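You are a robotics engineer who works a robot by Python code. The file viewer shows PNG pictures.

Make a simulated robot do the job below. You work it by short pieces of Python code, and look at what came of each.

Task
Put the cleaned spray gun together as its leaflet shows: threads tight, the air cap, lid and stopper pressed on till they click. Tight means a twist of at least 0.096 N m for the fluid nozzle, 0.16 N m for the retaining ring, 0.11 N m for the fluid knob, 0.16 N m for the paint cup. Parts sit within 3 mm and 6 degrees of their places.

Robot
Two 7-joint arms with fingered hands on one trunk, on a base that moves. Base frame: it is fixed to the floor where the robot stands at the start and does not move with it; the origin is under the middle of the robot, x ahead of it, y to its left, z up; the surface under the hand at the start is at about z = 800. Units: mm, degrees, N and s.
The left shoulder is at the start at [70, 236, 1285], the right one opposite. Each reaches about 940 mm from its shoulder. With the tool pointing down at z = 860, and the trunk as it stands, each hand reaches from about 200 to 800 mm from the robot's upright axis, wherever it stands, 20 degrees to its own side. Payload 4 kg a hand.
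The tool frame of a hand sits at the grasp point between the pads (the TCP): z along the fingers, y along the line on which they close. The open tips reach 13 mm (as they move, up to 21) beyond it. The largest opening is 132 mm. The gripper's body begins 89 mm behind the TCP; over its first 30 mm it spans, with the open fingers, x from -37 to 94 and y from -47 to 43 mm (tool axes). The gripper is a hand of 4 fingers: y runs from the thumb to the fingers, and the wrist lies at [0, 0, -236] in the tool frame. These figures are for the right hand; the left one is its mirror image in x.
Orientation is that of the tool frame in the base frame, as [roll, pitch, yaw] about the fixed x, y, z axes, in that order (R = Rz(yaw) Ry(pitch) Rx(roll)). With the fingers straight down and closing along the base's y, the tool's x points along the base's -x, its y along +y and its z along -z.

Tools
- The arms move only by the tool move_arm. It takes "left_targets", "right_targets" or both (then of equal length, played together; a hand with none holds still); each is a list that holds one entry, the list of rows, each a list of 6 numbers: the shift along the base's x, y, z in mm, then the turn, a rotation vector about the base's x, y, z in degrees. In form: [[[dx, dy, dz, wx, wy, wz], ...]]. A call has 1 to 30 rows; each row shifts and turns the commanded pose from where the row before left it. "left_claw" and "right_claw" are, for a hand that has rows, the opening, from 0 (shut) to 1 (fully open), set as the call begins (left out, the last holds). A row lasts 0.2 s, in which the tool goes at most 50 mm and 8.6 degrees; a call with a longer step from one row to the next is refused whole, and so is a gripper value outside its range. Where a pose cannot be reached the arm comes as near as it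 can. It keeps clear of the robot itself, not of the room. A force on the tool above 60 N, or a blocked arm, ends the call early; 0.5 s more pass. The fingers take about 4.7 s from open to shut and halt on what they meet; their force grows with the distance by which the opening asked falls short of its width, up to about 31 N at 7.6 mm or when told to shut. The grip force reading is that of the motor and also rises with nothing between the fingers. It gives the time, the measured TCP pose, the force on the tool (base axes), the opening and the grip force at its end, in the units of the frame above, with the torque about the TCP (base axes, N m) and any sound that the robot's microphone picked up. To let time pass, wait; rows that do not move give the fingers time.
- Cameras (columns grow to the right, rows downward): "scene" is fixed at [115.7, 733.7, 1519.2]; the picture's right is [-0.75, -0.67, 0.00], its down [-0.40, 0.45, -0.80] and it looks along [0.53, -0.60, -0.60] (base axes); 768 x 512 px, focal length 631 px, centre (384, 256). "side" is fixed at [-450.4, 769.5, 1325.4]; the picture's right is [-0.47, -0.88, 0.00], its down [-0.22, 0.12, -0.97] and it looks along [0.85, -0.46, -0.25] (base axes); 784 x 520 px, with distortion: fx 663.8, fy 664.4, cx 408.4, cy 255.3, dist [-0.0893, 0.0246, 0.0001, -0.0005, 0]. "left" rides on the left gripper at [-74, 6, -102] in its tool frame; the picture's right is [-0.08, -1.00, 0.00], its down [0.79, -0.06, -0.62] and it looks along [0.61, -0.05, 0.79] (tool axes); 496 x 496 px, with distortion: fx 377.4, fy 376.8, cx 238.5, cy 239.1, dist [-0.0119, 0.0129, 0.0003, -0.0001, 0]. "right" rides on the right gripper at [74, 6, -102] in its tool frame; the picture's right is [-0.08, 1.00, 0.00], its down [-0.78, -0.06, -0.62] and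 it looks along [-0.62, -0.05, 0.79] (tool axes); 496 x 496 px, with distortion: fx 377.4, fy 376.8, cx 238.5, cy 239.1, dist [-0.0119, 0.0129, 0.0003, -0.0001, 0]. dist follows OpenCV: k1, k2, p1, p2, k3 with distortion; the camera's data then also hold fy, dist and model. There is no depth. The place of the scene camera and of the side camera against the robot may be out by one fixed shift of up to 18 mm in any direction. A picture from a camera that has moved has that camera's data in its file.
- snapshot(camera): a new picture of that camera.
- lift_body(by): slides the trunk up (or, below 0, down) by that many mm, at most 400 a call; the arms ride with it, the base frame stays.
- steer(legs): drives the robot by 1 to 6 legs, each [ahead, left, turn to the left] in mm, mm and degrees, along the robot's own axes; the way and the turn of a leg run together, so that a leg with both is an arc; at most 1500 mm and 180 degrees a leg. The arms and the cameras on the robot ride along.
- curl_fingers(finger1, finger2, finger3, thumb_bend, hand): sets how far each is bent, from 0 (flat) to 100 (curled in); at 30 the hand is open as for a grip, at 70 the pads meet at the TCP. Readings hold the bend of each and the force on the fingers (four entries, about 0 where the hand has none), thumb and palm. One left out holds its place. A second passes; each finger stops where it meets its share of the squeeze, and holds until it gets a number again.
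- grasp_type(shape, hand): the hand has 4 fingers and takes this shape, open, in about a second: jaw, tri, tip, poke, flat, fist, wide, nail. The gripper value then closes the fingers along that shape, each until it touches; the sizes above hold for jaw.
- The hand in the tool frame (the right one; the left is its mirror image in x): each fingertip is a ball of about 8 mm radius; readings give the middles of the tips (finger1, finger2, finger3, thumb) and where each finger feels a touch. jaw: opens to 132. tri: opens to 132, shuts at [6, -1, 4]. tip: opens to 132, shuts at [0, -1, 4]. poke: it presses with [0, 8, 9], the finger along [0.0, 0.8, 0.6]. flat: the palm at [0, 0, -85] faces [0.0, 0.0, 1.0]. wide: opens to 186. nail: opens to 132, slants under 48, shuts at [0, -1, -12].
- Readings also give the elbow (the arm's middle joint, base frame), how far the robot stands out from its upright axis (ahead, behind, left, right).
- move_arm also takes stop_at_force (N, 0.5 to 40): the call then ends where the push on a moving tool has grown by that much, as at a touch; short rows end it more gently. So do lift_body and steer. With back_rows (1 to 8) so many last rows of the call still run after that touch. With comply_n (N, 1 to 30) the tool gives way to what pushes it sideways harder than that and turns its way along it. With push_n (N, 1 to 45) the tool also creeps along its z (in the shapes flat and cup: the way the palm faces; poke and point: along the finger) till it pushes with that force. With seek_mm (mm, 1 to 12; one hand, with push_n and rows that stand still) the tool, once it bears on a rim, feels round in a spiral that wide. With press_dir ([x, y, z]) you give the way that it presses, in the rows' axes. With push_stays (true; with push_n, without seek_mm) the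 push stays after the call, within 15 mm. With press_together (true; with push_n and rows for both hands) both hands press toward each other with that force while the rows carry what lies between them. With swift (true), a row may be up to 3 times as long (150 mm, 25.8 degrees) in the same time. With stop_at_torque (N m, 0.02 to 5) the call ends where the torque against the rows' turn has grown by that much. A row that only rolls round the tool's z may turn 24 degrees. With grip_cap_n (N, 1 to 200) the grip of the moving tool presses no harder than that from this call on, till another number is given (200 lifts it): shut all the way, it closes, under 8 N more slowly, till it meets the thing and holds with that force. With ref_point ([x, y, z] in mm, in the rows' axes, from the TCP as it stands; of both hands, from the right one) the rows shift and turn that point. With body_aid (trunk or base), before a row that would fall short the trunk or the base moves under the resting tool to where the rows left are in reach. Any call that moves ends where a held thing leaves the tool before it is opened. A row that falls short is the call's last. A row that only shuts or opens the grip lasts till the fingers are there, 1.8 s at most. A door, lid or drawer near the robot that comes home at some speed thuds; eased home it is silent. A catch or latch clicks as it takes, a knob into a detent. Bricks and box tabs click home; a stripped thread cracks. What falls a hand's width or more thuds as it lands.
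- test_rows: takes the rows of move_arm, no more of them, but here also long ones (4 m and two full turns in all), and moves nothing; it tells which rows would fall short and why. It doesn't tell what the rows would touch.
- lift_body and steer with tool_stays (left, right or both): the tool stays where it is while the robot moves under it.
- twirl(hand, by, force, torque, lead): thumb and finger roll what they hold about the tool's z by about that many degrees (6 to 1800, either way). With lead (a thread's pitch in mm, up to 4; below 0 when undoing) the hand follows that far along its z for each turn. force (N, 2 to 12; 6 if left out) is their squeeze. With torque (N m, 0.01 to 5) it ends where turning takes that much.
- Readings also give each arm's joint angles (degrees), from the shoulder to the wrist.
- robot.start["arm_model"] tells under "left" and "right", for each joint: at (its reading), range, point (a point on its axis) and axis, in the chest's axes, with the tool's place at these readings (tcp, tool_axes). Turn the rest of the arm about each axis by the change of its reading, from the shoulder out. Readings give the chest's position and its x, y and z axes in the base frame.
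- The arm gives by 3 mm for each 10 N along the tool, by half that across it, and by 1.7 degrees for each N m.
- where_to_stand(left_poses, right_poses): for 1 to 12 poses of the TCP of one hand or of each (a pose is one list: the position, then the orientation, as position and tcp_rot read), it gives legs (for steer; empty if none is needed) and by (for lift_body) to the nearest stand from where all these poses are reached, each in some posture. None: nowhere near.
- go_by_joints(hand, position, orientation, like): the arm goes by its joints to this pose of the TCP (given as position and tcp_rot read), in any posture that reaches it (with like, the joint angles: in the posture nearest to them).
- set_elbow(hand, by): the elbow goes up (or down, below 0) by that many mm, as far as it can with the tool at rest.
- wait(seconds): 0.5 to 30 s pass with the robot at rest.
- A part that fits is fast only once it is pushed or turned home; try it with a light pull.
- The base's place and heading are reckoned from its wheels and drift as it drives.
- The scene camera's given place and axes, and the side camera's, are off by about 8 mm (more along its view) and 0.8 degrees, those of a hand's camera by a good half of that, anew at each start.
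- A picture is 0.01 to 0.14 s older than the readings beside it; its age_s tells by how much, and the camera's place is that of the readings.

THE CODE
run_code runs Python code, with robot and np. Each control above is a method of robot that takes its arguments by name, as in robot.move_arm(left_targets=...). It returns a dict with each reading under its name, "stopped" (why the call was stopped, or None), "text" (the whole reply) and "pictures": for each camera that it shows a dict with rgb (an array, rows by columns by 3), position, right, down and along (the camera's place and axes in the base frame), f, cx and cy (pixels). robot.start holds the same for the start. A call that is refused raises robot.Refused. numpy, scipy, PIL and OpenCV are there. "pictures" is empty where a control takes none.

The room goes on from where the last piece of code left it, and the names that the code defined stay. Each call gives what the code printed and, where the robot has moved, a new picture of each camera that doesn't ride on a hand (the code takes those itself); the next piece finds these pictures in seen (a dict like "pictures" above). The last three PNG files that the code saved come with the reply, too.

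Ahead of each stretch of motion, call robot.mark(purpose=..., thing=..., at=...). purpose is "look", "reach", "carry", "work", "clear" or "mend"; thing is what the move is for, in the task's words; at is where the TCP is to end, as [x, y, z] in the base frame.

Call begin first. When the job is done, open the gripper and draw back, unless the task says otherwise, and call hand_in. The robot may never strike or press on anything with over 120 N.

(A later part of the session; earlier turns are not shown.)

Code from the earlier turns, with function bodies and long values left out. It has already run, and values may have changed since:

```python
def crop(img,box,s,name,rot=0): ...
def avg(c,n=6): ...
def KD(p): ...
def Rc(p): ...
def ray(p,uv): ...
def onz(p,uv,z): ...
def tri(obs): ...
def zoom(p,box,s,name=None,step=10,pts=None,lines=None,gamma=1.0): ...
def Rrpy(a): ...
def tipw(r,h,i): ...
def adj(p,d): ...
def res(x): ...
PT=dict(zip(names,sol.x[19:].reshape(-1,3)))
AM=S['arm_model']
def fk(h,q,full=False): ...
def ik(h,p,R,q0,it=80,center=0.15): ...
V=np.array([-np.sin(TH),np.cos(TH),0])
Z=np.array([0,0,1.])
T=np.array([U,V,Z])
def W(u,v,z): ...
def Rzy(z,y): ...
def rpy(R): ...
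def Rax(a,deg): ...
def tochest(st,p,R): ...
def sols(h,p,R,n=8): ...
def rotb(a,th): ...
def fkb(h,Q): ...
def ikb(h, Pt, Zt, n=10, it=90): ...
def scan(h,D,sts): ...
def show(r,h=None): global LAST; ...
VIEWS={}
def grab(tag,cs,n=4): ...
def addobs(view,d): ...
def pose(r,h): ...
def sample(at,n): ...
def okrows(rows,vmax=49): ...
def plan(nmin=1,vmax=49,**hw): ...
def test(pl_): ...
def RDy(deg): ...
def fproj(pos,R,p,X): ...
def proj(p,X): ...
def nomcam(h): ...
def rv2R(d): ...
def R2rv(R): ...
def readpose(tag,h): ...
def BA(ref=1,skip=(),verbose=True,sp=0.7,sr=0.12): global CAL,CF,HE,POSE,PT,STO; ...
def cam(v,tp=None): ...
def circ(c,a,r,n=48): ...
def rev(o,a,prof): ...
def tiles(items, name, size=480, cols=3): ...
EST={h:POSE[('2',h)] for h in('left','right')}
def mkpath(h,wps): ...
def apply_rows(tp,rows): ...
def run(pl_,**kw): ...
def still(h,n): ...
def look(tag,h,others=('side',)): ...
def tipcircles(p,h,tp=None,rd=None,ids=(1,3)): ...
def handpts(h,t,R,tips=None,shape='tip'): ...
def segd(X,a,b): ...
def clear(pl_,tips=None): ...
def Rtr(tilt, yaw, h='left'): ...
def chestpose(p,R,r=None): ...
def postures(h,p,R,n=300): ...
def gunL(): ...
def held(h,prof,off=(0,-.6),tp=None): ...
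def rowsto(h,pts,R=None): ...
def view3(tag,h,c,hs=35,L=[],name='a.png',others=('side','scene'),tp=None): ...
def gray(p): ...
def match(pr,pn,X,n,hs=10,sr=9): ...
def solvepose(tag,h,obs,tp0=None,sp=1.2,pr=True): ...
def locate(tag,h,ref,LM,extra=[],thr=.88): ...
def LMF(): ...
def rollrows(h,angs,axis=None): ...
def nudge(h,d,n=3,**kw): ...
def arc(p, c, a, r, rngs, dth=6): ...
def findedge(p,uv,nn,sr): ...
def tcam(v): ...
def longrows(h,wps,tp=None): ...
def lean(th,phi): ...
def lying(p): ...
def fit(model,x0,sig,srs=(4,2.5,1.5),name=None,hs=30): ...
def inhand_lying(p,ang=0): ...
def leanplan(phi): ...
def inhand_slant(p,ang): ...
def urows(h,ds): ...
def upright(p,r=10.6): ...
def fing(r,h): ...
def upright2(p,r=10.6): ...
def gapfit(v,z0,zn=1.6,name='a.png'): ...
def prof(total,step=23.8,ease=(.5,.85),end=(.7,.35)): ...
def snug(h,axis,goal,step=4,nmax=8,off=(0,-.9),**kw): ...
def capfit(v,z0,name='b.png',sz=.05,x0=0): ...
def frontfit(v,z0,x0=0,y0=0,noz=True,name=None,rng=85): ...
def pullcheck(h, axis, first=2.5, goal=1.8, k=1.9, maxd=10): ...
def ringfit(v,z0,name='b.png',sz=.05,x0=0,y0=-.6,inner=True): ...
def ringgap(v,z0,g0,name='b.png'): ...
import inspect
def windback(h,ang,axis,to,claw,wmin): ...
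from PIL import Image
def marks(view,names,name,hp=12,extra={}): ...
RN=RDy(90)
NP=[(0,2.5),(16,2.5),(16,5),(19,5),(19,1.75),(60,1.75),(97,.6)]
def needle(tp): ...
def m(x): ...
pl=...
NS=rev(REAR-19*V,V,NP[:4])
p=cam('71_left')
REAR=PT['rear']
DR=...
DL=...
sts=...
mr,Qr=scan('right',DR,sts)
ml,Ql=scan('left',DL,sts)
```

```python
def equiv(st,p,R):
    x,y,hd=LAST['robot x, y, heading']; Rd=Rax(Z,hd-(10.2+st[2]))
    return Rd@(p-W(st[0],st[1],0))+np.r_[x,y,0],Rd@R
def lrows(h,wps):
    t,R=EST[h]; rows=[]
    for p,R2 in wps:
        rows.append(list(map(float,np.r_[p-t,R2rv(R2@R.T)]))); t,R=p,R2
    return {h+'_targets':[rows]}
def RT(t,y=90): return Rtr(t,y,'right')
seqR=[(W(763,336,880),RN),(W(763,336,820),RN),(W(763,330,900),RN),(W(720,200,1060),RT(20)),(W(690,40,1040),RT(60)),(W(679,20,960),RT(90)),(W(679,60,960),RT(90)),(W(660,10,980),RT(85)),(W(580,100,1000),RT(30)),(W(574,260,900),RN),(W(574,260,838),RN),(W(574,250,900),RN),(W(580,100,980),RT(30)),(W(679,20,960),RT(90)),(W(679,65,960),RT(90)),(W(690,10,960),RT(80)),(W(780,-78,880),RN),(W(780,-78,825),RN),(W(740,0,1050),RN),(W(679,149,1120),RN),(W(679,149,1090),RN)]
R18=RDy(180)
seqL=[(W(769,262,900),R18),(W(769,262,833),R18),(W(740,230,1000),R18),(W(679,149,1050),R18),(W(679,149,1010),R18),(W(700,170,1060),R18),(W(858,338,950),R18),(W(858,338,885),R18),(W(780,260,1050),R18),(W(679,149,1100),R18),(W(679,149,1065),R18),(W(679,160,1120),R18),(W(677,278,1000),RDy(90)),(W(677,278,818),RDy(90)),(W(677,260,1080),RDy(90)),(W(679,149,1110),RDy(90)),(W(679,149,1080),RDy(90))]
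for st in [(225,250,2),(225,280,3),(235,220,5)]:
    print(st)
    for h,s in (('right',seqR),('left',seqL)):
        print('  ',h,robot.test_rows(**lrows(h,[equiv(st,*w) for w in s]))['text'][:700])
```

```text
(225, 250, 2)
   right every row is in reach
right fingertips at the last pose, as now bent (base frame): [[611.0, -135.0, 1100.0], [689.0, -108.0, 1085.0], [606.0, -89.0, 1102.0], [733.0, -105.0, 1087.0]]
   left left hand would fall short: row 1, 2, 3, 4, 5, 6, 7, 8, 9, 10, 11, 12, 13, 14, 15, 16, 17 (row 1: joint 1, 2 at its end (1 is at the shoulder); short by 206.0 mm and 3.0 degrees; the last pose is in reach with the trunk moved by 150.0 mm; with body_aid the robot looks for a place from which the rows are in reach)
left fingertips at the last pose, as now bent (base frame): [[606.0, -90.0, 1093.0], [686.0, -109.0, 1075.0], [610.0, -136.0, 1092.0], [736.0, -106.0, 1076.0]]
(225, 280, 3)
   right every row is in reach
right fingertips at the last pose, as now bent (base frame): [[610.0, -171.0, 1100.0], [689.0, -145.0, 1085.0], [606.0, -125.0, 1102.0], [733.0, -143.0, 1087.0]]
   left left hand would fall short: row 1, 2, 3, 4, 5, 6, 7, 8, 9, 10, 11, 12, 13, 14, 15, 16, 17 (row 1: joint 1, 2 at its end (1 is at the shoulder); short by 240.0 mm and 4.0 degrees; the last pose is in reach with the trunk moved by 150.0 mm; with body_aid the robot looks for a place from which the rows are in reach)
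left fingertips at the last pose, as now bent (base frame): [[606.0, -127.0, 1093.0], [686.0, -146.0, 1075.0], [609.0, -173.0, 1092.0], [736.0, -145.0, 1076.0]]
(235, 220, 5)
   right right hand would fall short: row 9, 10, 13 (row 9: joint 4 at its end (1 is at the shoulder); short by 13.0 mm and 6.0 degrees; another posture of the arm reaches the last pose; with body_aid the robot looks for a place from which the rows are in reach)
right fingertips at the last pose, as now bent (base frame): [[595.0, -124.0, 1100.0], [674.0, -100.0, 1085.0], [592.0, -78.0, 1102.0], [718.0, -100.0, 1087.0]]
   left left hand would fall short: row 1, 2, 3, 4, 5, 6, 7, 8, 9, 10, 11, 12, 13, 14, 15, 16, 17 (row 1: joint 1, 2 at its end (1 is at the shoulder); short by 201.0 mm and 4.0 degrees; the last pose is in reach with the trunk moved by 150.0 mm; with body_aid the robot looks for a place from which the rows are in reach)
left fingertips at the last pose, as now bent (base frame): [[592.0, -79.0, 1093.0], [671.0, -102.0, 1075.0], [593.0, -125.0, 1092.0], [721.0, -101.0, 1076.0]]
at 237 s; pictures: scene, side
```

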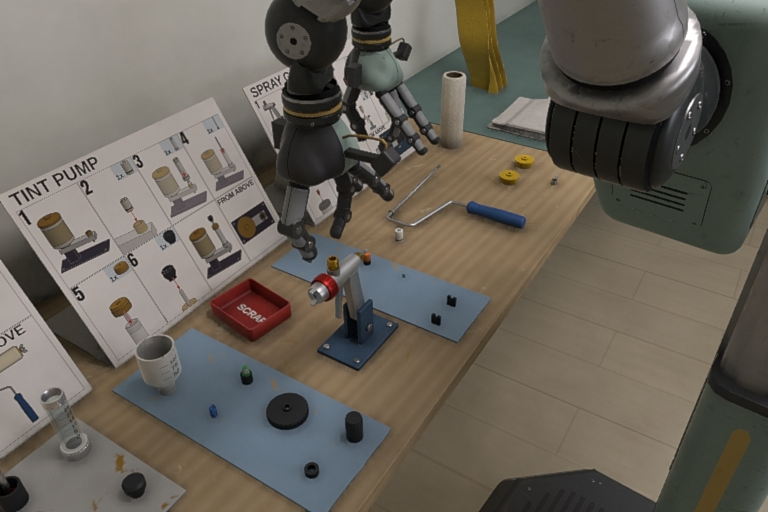

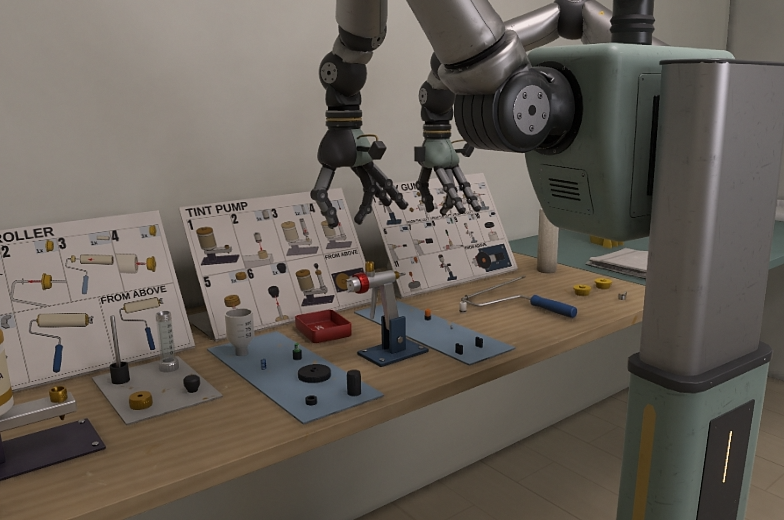

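```python
seq2=[(W(763,336,880),RN),(W(679,20,960),RT(90)),(W(720,120,1060),RT(30)),(W(769,262,900),RN),(W(769,262,833),RN),(W(679,149,1050),RN),(W(679,149,1010),RN),(W(858,338,950),RN),(W(858,338,880),RN),(W(679,149,1100),RN),(W(679,149,1060),RN),(W(677,278,1000),RN),(W(677,278,818),RN),(W(679,149,1110),RN),(W(679,149,1080),RN)]
for st in [(225,280,3),(228,290,5),(215,290,5),(228,305,5)]:
    print(st)
    for s in (seqR,seq2):
        print('  ',robot.test_rows(**lrows('right',[equiv(st,*w) for w in s]))['text'].split('\n')[0][:400])
    q=np.array(LAST['right_joint angles'])
    for n,(p_,R_) in DR.items():
        q2,e,m=ik('right',*tochest(st,p_,R_),q,it=150); print('     ',n,q2.round(0),round(e,1),m.min().round(0))
```

```text
(225, 280, 3)
   every row is in reach
   every row is in reach
Traceback (most recent call last):
  File "code93", line 8, in <module>
    q2,e,m=ik('right',*tochest(st,p_,R_),q,it=150); print('     ',n,q2.round(0),round(e,1),m.min().round(0))
                       ~~~~~~~^^^^^^^^^^
  File "code7", line 18, in tochest
    u0,v0,hd,zc=st; Rb=Rax(Z,10.2+hd); return Rb.T@(p-W(u0,v0,zc)),Rb.T@R
    ^^^^^^^^^^^
ValueError: not enough values to unpack (expected 4, got 3)
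at 237 s; pictures: scene, side
```

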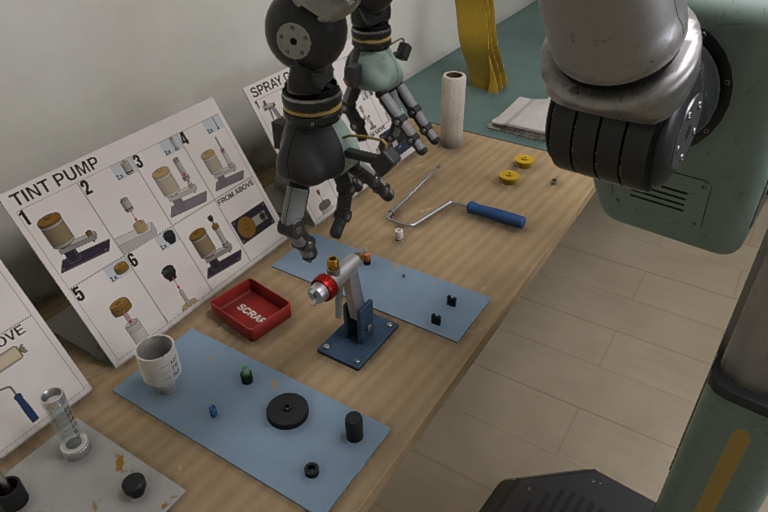

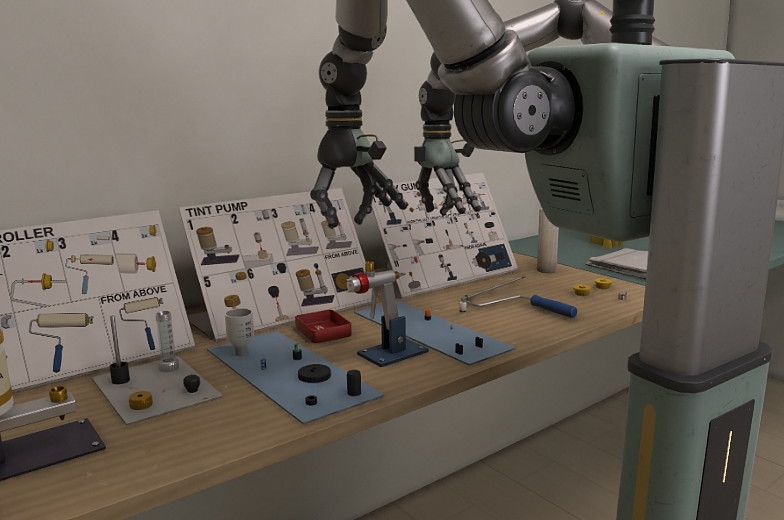

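```python
for st in [(225,285,4,1285),(212,290,5,1285),(225,310,5,1285)]:
    print(st)
    for s in (seqR,seq2):
        print('  ',robot.test_rows(**lrows('right',[equiv(st,*w) for w in s]))['text'].split('\n')[0][:400])
    q=np.array(LAST['right_joint angles'])
    for n,(p_,R_) in DR.items():
        q2,e,m=ik('right',*tochest(st,p_,R_),q,it=150); print('     ',n,q2.round(0),round(e,1),m.min().round(0))
```

```text
(225, 285, 4, 1285)
   every row is in reach
   every row is in reach
      spring [  83.    1. -110.   68.  -69.    1.  -18.] 0.0 15.0
      knob [  89.   15. -116.  119.  -67.  -13.   15.] 0.0 17.0
      knobup [ 105.   19. -115.  130.  -66.   -1.   22.] 0.0 14.0
      rear [ 36.  73. -76.  90.  -5.  71. -44.] 0.0 44.0
      rear0 [ 40.  75. -81.  84.   2.  78. -40.] 0.0 37.0
      stop [  80.   55. -102.   83.  -69.   -3.  -58.] 0.0 15.0
      top [ 130.   36. -117.  121.  -72.   26.   -4.] 0.0 12.0
      filter [  86.   13. -111.   79.  -68.    0.  -19.] 0.0 16.0
      lid [  85.   14. -112.   97.  -67.   -7.   -4.] 0.0 17.0
      cup [  89.  -10. -118.   38.  -72.   21.  -34.] 0.0 12.0
(212, 290, 5, 1285)
   every row is in reach
   every row is in reach
      spring [  83.    3. -110.   67.  -69.    2.  -20.] 0.0 15.0
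      knob [  89.   18. -116.  118.  -67.  -13.   13.] 0.0 17.0
      knobup [ 105.   21. -115.  129.  -66.   -1.   19.] 0.0 15.0
      rear [ 37.  73. -77.  88.  -2.  72. -42.] 0.0 43.0
      rear0 [ 40.  75. -83.  81.   8.  80. -35.] 0.0 35.0
      stop [  80.   55. -102.   80.  -69.   -2.  -60.] 0.0 15.0
      top [ 130.   37. -118.  119.  -73.   26.   -7.] 0.0 11.0
      filter [  86.   14. -111.   78.  -68.    1.  -21.] 0.0 16.0
      lid [  85.   16. -112.   96.  -67.   -7.   -6.] 0.0 17.0
      cup [  89.  -10. -120.   35.  -71.   24.  -35.] 0.0 13.0
(225, 310, 5, 1285)
   every row is in reach
   every row is in reach
      spring [  84.    7. -110.   74.  -68.   -0.  -17.] 0.0 16.0
      knob [  88.   21. -116.  122.  -68.  -15.   14.] 0.0 16.0
      knobup [ 105.   24. -115.  133.  -67.   -3.   20.] 0.0 11.0
      rear [ 36.  76. -77.  88.   0.  75. -41.] 0.0 40.0
      rear0 [ 39.  76. -84.  80.  15.  82. -30.] 0.0 33.0
      stop [  79.   59. -101.   82.  -69.   -3.  -62.] 0.0 15.0
      top [ 131.   41. -118.  123.  -74.   25.   -7.] 0.0 10.0
      filter [  86.   18. -111.   83.  -68.   -1.  -20.] 0.0 16.0
      lid [  85.   19. -112.  100.  -67.   -9.   -5.] 0.0 17.0
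      cup [  90.   -3. -114.   48.  -72.   16.  -32.] 0.0 12.0
at 237 s; pictures: scene, side
```

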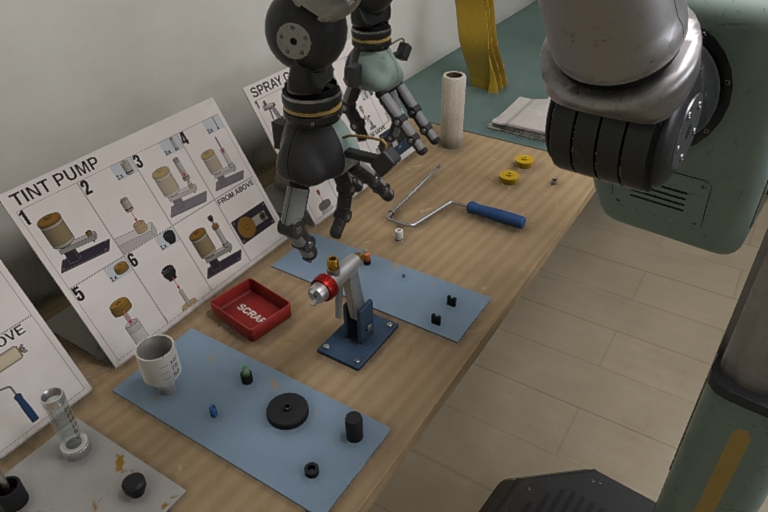

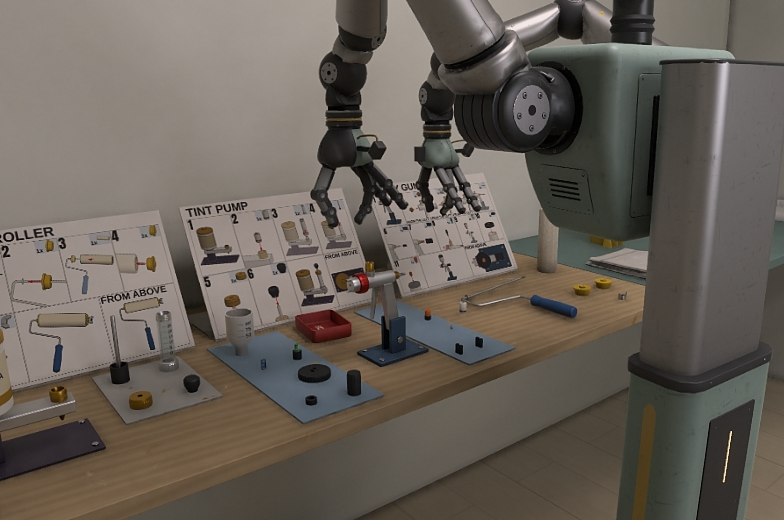

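```python
robot.mark(purpose='clear',thing='left elbow, before the drive to the spring',at=list(map(float,EST['left'][0])))
r=robot.set_elbow(hand='left',by=-260); show(r,'left'); print(r['left_elbow'],r['stands out']); print(r['text'][-400:])
st=(224,295,4.5,1285)
def after(p):
    x,y,hd=LAST['robot x, y, heading']; return Rax(Z,10.2+st[2]-hd)@(np.array(p)-[x,y,0])+W(st[0],st[1],0)
print('elbow',after(r['left_elbow']),T@after(r['left_elbow']),'left',T@after(r['left_position']),'right',T@after(r['right_position']))
```

```text
t=239.2 left uvz=[ 621.19  235.32 1099.3 ] rpy=[-179.9, 0.0, 10.3] F(uvz)=[-0.32  0.46  0.3 ] M(uvz)=[-0.012, -0.008, 0.02] w=32.9 gf=0.0 q=[-19.5, 113.1, 38.4, 139.0, -83.9, 26.7, 67.0]
   stopped: None {'left hand out of reach, approached as far as the arm can': 'row 1'}
[349.5, 529.5, 1420.7] [588.0, 288.0, 628.0, 304.0]
22.5, 102.5, -12.2], [0.9, -23.4, 2.9]]
right_joint angles: [123.0, 1.1, -119.6, 90.4, -61.1, 32.5, -6.3]
right_elbow: [642.9, -214.8, 1460.6]
trunk travel left (down, up): [-764.0, 176.0]
robot x, y, heading: [251.3, -32.8, 5.3]
stands out: [588.0, 288.0, 628.0, 304.0]
chest position: [257.4, -27.3, 1285.4]
chest axes: [[0.9961, 0.0883, -0.0031], [-0.0883, 0.9961, -0.0016], [0.0029, 0.0018, 1.0]]
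elbow [ 173.26  900.79 1420.7 ] [ 330.04  855.87 1420.7 ] left [ 547.6   664.92 1099.3 ] right [ 743.73  364.95 1058.5 ]
at 239 s; pictures: scene, side
```

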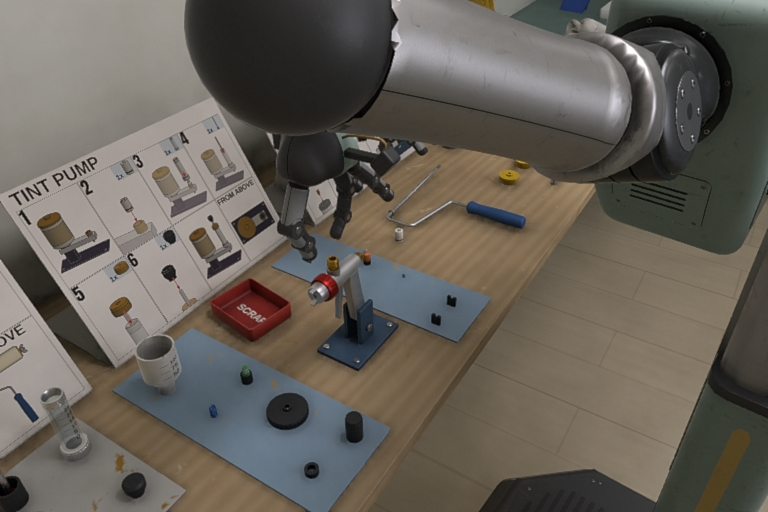

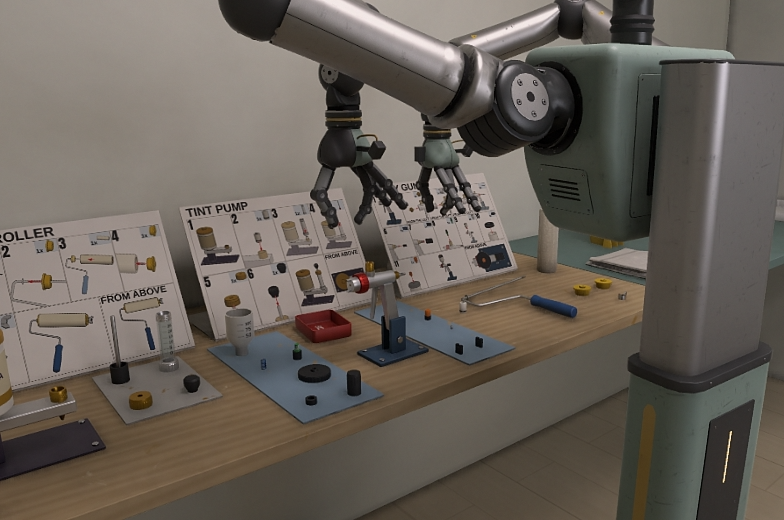

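```python
x,y,hd=LAST['robot x, y, heading']; th=np.radians(10.2+st[2]-hd)
d=Rax(Z,-hd)@(W(st[0],st[1],0)-np.r_[x,y,0])
A=np.array([[np.sin(th),-(1-np.cos(th))],[1-np.cos(th),np.sin(th)]])/th; al=np.linalg.solve(A,d[:2]); print(d,al,np.degrees(th))
robot.mark(purpose='reach',thing='spring',at=list(map(float,W(763,336,822))))
r=robot.steer(legs=[[float(al[0]),float(al[1]),float(np.degrees(th))]]); show(r,'right'); print(r['robot x, y, heading'],T@np.r_[r['robot x, y, heading'][:2],0])
STAND=2
for h in('left','right'): EST[h]=pose(r,h)
look('72','right',('left','side','scene'))
Image.fromarray(np.hstack([VIEWS['72_right']['rgb'],VIEWS['72_left']['rgb']])).resize((1488,744),Image.LANCZOS).save('b.png')
```

```text
[-49.21 368.93   0.  ] [-18.84 372.14] 9.399999999999999
t=242.2 right uvz=[ 746.55  362.83 1058.9 ] rpy=[-179.9, -0.5, -70.5] F(uvz)=[-0.13  0.43  0.  ] M(uvz)=[-0.031, -0.005, 0.03] w=26.9 gf=0.1 q=[123.0, 1.0, -119.6, 90.2, -61.2, 32.6, -6.3]
[168.6, 327.0, 14.1] [223.84 291.98   0.  ]
   look 72 read [ 747.31  363.25 1058.83] est [ 746.55  362.83 1058.9 ]
at 242 s; pictures: scene, side, b.png
```

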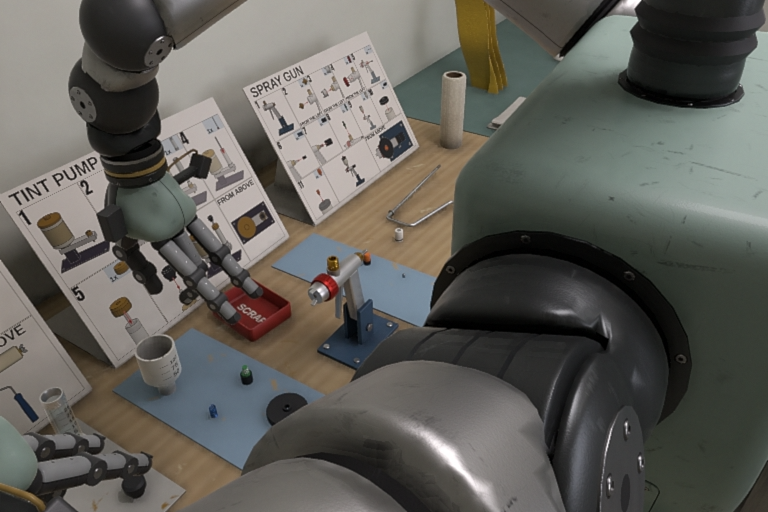

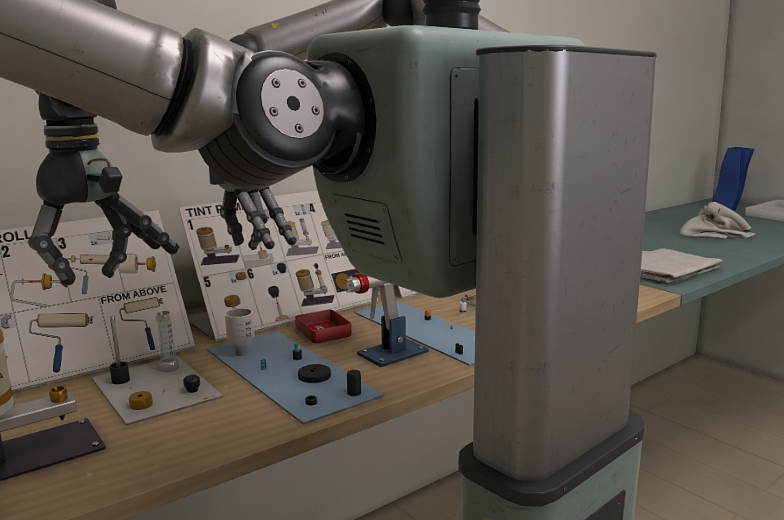

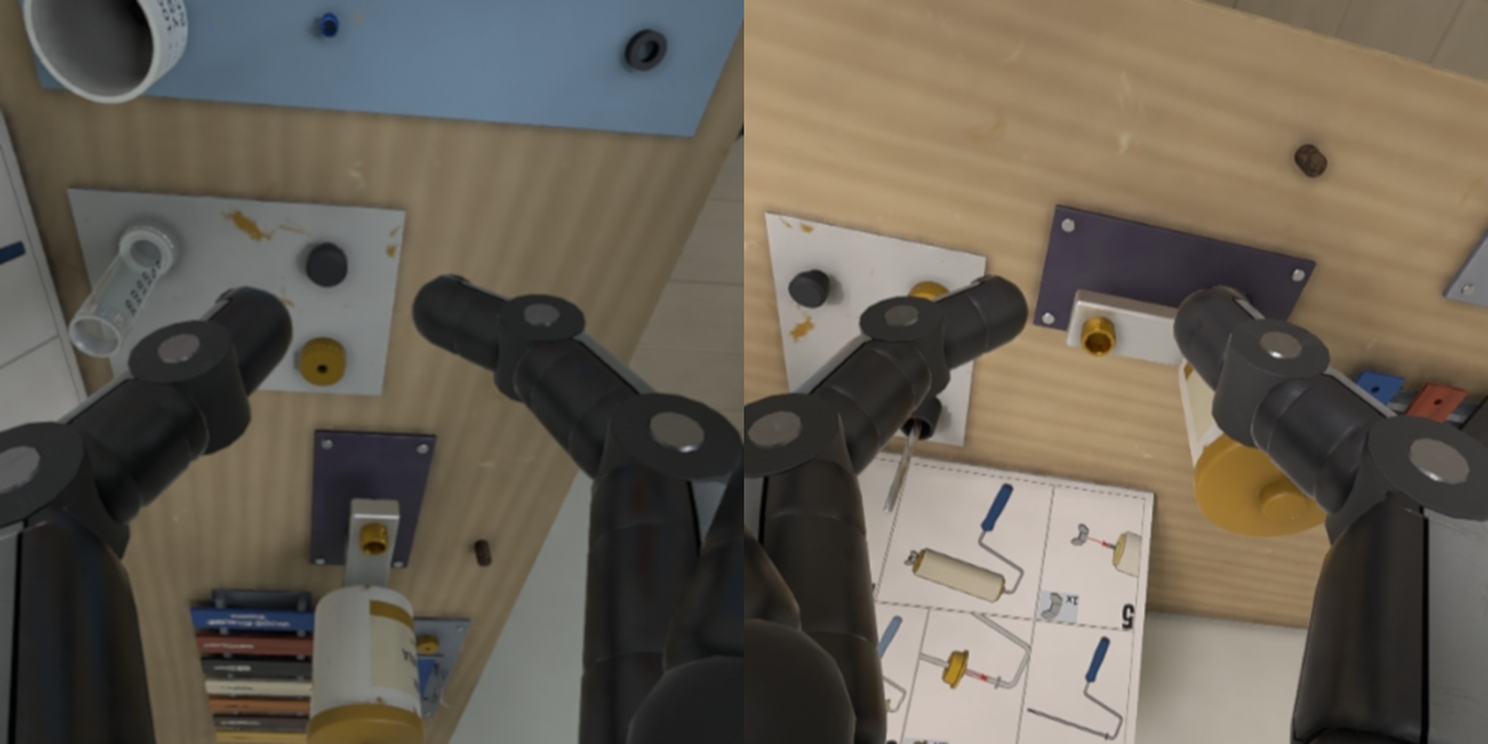

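```python
marks('72_right',['lm_fl','lm_nl','spring','gm'],'a.png',hp=14)
marks('72_left',['gm'],'c.png',hp=14)
it=[]
for v,h,ids in [('72_scene','right',(0,1,2,3)),('72_side','right',(0,1,2,3)),('72_side','left',(0,1,2,3)),('72_scene','left',(0,2))]:
    p=cam(v); tp=readpose('72',h)[:2]; c=tp[0]+tp[1]@np.array([0,40,0]); it.append((p,c,80,tipcircles(p,h,tp,ids=ids)))
    print(v,h,proj(p,tp[0]+np.array(LAST[h+'_fingertips'])@tp[1].T).round(1).tolist())
tiles(it,'b.png',size=740,cols=2)
```

```text
lm_fl [25.  53.8]
lm_nl [460.7  89.6]
spring [218.1  14.1]
gm [268.9 138.5]
gm [ 10.9 140.9]
72_scene right [[253.5, 292.5], [186.1, 297.9], [231.8, 317.1], [154.0, 286.5]]
72_side right [[290.4, 240.6], [252.2, 244.7], [268.7, 244.7], [237.4, 239.4]]
72_side left [[170.6, 249.7], [106.4, 271.7], [153.6, 244.9], [66.4, 279.6]]
72_scene left [[140.8, 466.0], [41.6, 562.5], [92.8, 447.0], [-23.3, 634.4]]
at 242 s; pictures: a.png, c.png, b.png
```

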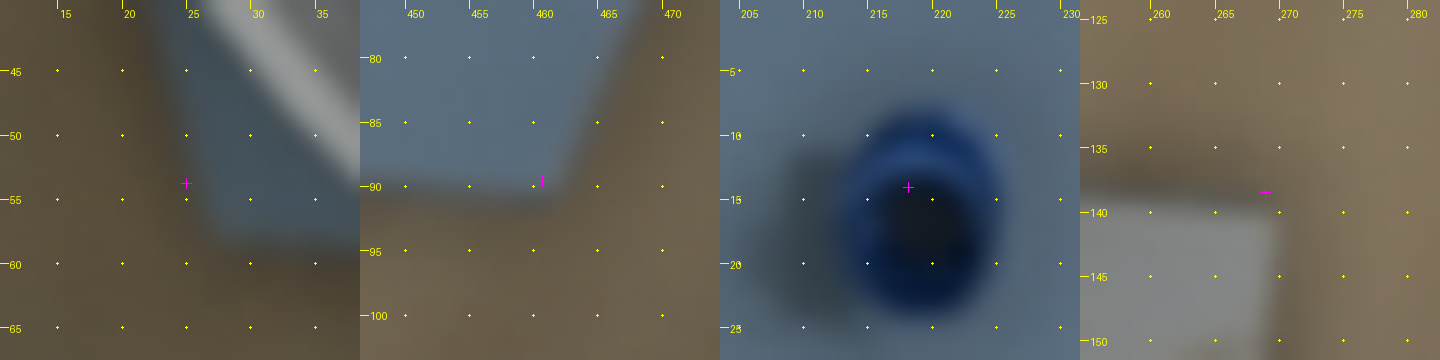

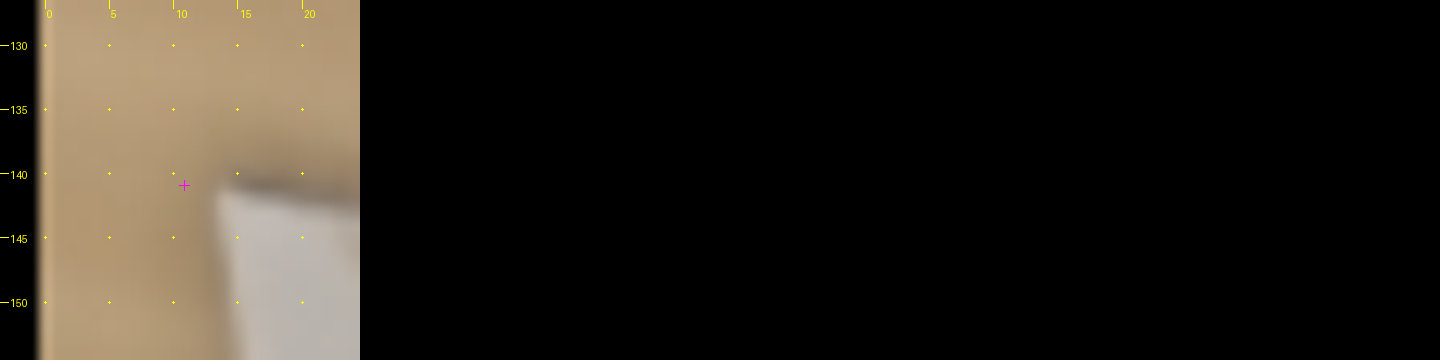

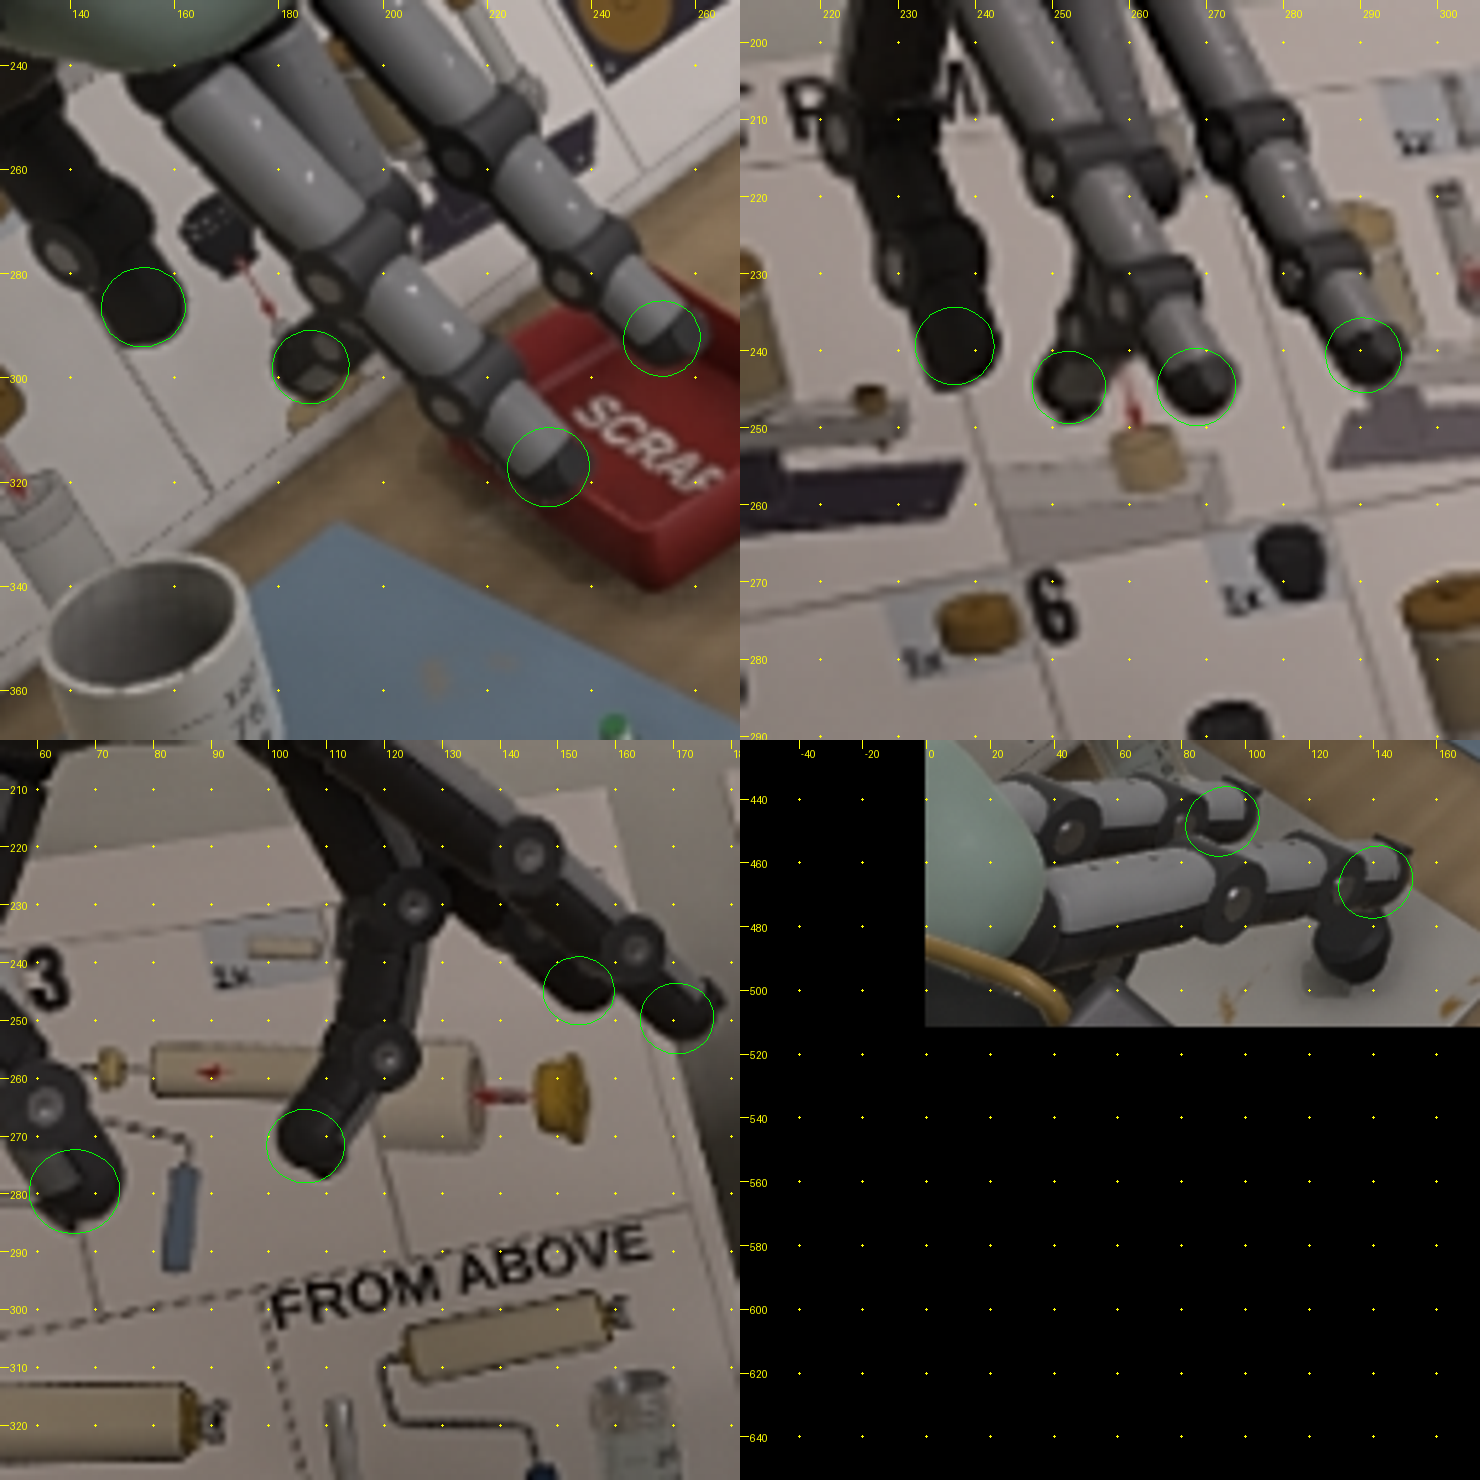

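```python
addobs('72_right',dict(lm_fl=(26.4,58.6),lm_nl=(461.8,90.8),spring=(219.0,18.3),gm=(270.0,140.1)))
addobs('72_left',dict(gm=(13.1,140.9)))
BA(ref=2,verbose=False); print(STO)
def pts(*ns): print({n:(T@PT[n]).round(1).tolist() for n in ns})
pts('rear','front','inlet','spring','knob','filter','cup','lid','stopper')
RS=RDy(52); SP=PT['spring']
EST['right']=POSE[('72','right')]
pl=plan(nmin=7,right=[(SP+W(0,0,90),RS),(SP+W(0,0,32),RS)]); test(pl); clear(pl)
clear(plan(right=[(SP+W(0,0,90),RS),(SP,RS)]))
r=run(pl,right_claw=0.16)
look('73','right',('side','scene'))
p=cam('73_right'); Image.fromarray(p['rgb']).resize((992,992),Image.LANCZOS).save('a.png')
view3('73','right',SP-8*Z,22,rev(SP,-Z,[(0,4.5),(20,4.5)]),'b.png')
```

```text
{0: array([-2.18,  2.68,  0.55]), 1: array([-0.34,  2.18,  0.22]), 2: array([0., 0., 0.])}
{'rear': [679.7, 87.2, 959.9], 'front': [679.0, 174.9, 960.4], 'inlet': [679.2, 151.3, 996.6], 'spring': [762.3, 339.1, 823.5], 'knob': [574.1, 261.4, 842.7], 'filter': [768.7, 264.6, 833.8], 'cup': [857.5, 341.0, 890.2], 'lid': [676.9, 279.8, 818.9], 'stopper': [780.9, -75.8, 825.3]}
rows 9 every row is in reach
right fingertips at the last pose, as now bent (base frame): [[590.0, 493.0, 866.0], [671.0, 476.0, 851.0], [609.0, 535.0, 868.0], [710.0, 456.0, 853.0]]
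right clearance {'cup': (23, 8), 'spring': (24, 8), 'table': (38, 8)}
right clearance {'cup': (20, 9), 'spring': (6, 9), 'filter': (38, 9), 'table': (6, 9)}
t=244.4 right uvz=[763.6  338.43 854.9 ] rpy=[-179.8, 0.1, -117.4] F(uvz)=[-0.54 -1.32 -0.3 ] M(uvz)=[0.039, -0.068, 0.0] w=19.9 gf=0.0 q=[97.5, 1.3, -124.4, 81.1, -57.1, 12.1, 32.9]
   stopped: None {"right joints allow a turn about the tool's z of": [150.0, -220.0]}
   reading-prediction [ 1.33 -0.66 -0.57] [-0.04 -0.22  0.4 ]
   look 73 read [764.24 337.86 855.28] est [762.73 338.86 855.27]
at 244 s; pictures: scene, side, a.png, b.png
```

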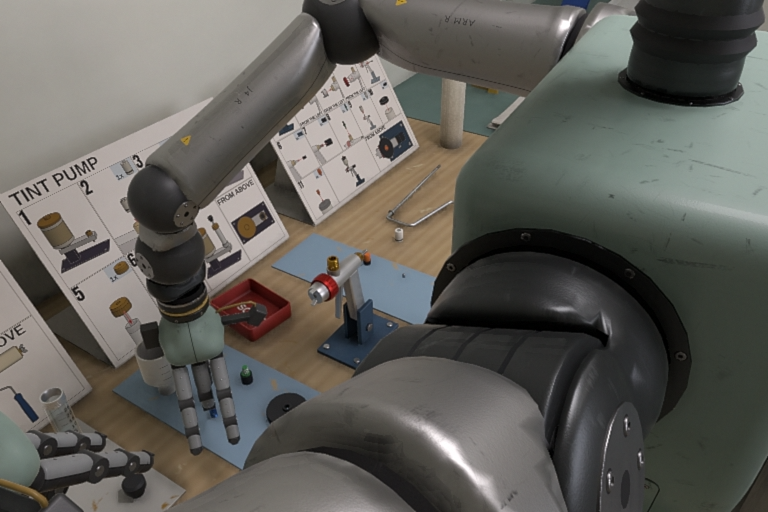

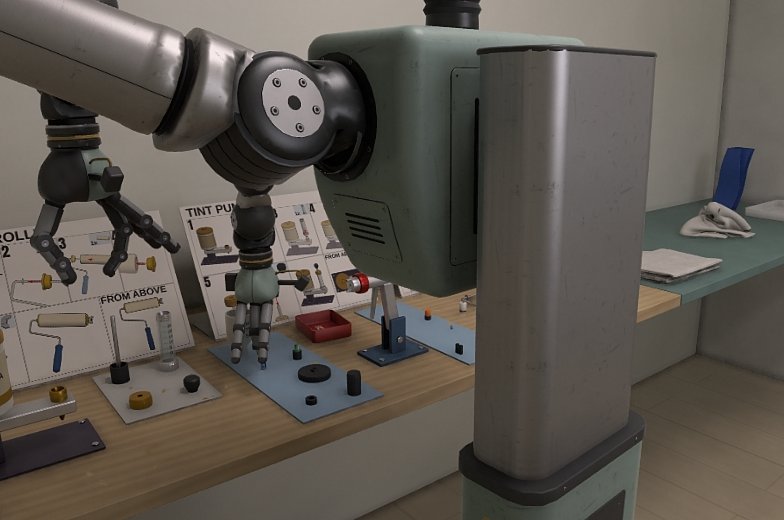

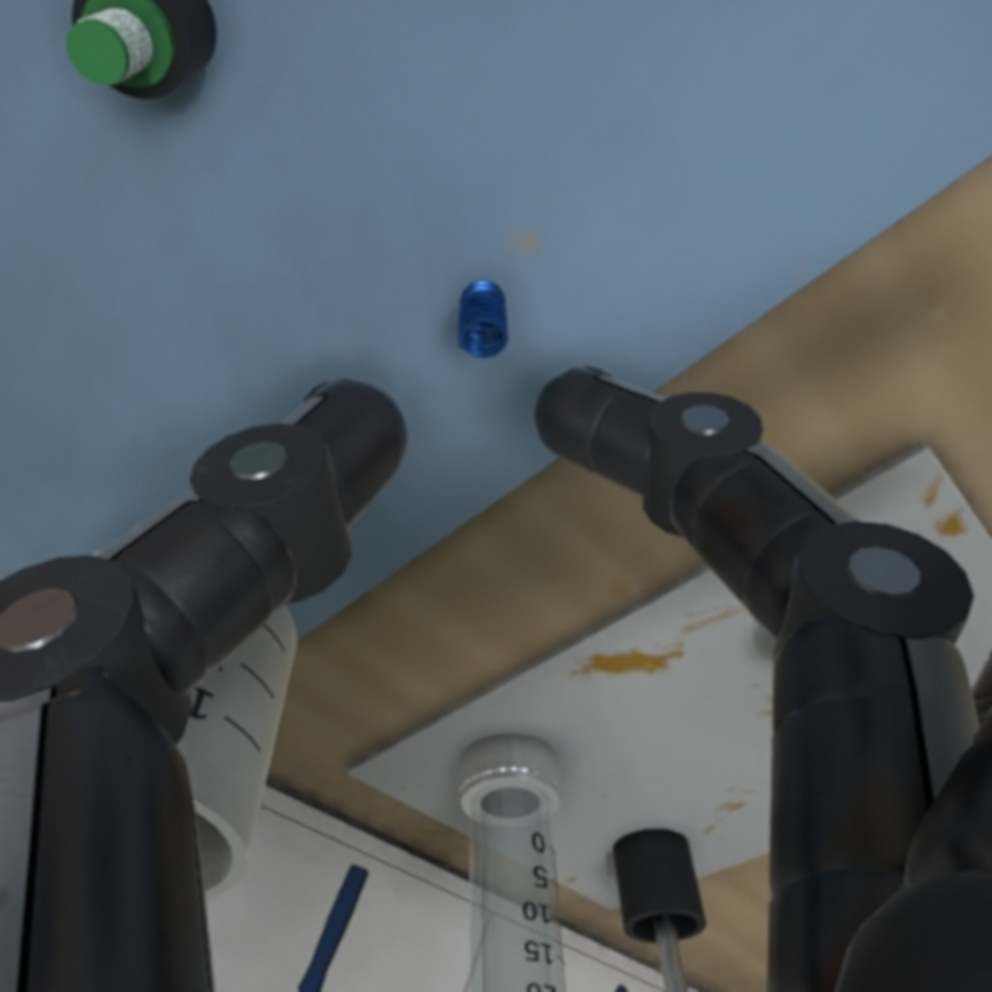

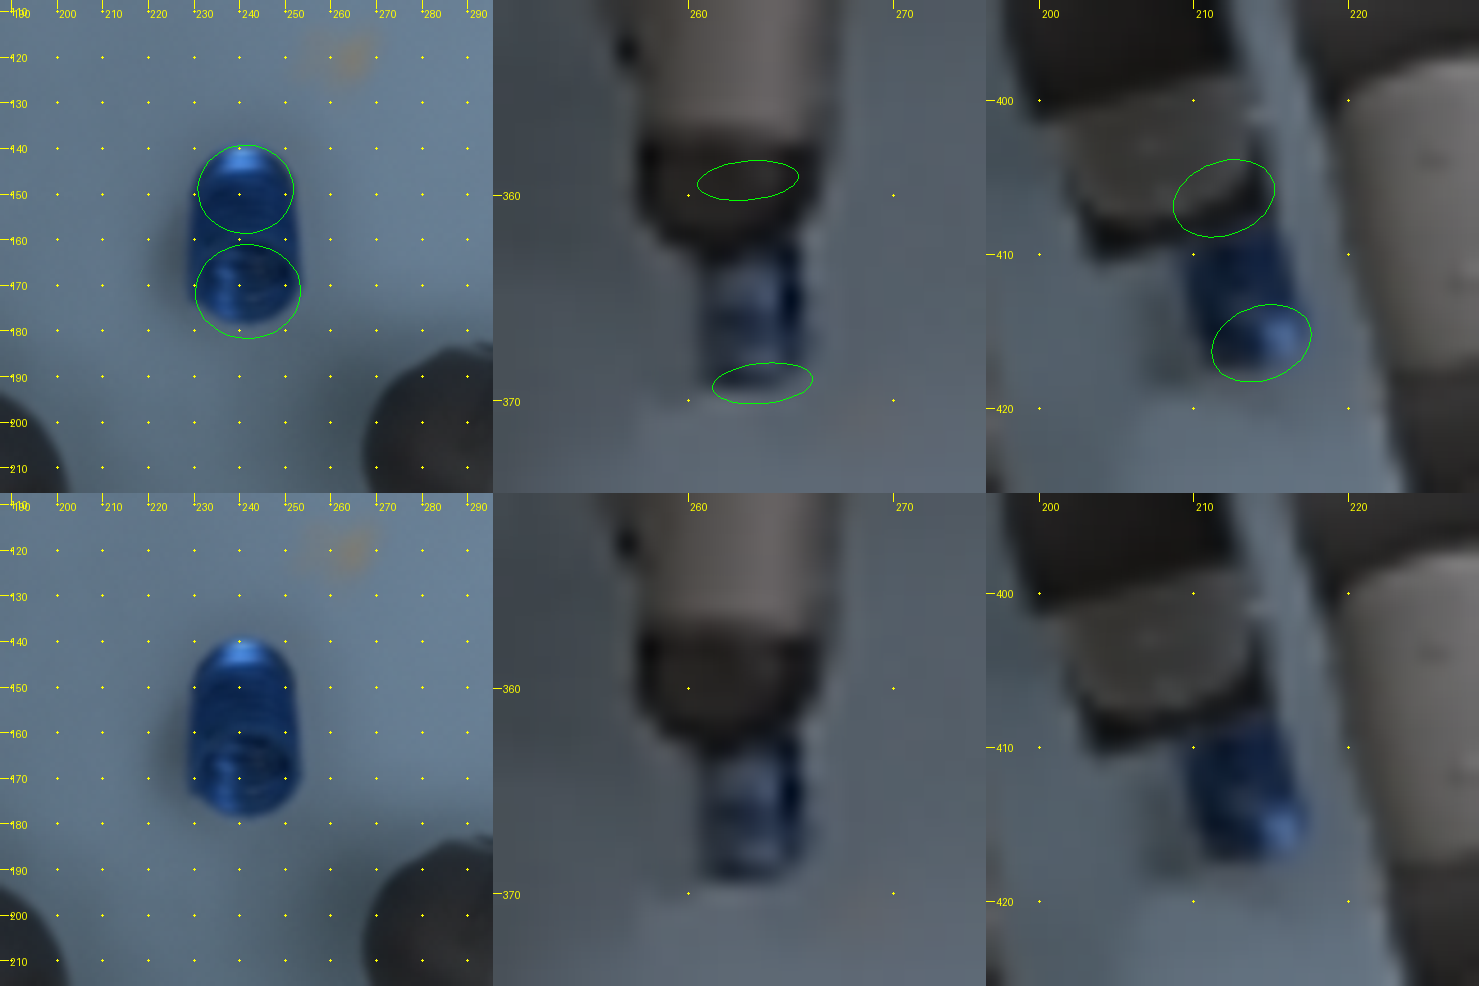

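```python
p=cam('73_right')
def m(x):
    o=W(x[0],x[1],803.7)
    return [(p,o,Z,x[3],[(-80,80)]),(p,o+x[2]*Z,Z,x[3],[(90,270)])]+[(p,o+x[2]*f*Z,Z,x[3],[(-92,-86),(86,92)]) for f in(.25,.5,.75)]
x=fit(m,[762.3,339,18,4.8],[2,2,2,.5],srs=(3,2,1.5),name='b.png',hs=14)
F_=T@PT['filter']
def m(x):
    o=W(x[0],x[1],833.8)
    return [(p,o,Z,x[2],[(0,354)]),(p,o-x[3]*Z,Z,x[2],[(-60,60)]),(p,o-x[3]*Z,Z,x[4],[(-40,100)])]
xf=fit(m,[F_[0],F_[1],4.8,10,7.3],[2,2,1,2,1],srs=(4,2,1.5),name='c.png',hs=16)
print(proj(p,W(xf[0],xf[1],833.8)),proj(p,W(x[0],x[1],803.7+x[2])))
marks('73_right',['gm'],'a.png')
```

```text
fit [762.79 339.34  15.7    4.9 ] sd [0.14 0.15 0.56 0.1 ] rms 0.22 [27, 31, 4, 4, 4]
fit [768.04 263.65   4.26   9.75   7.09] sd [0.06 0.05 0.04 0.27 0.13] rms 0.26 [57, 21, 8]
[[48.65 25.88]] [[241.15 167.85]]
gm [463.3 224.3]
at 244 s; pictures: b.png, c.png, a.png
```

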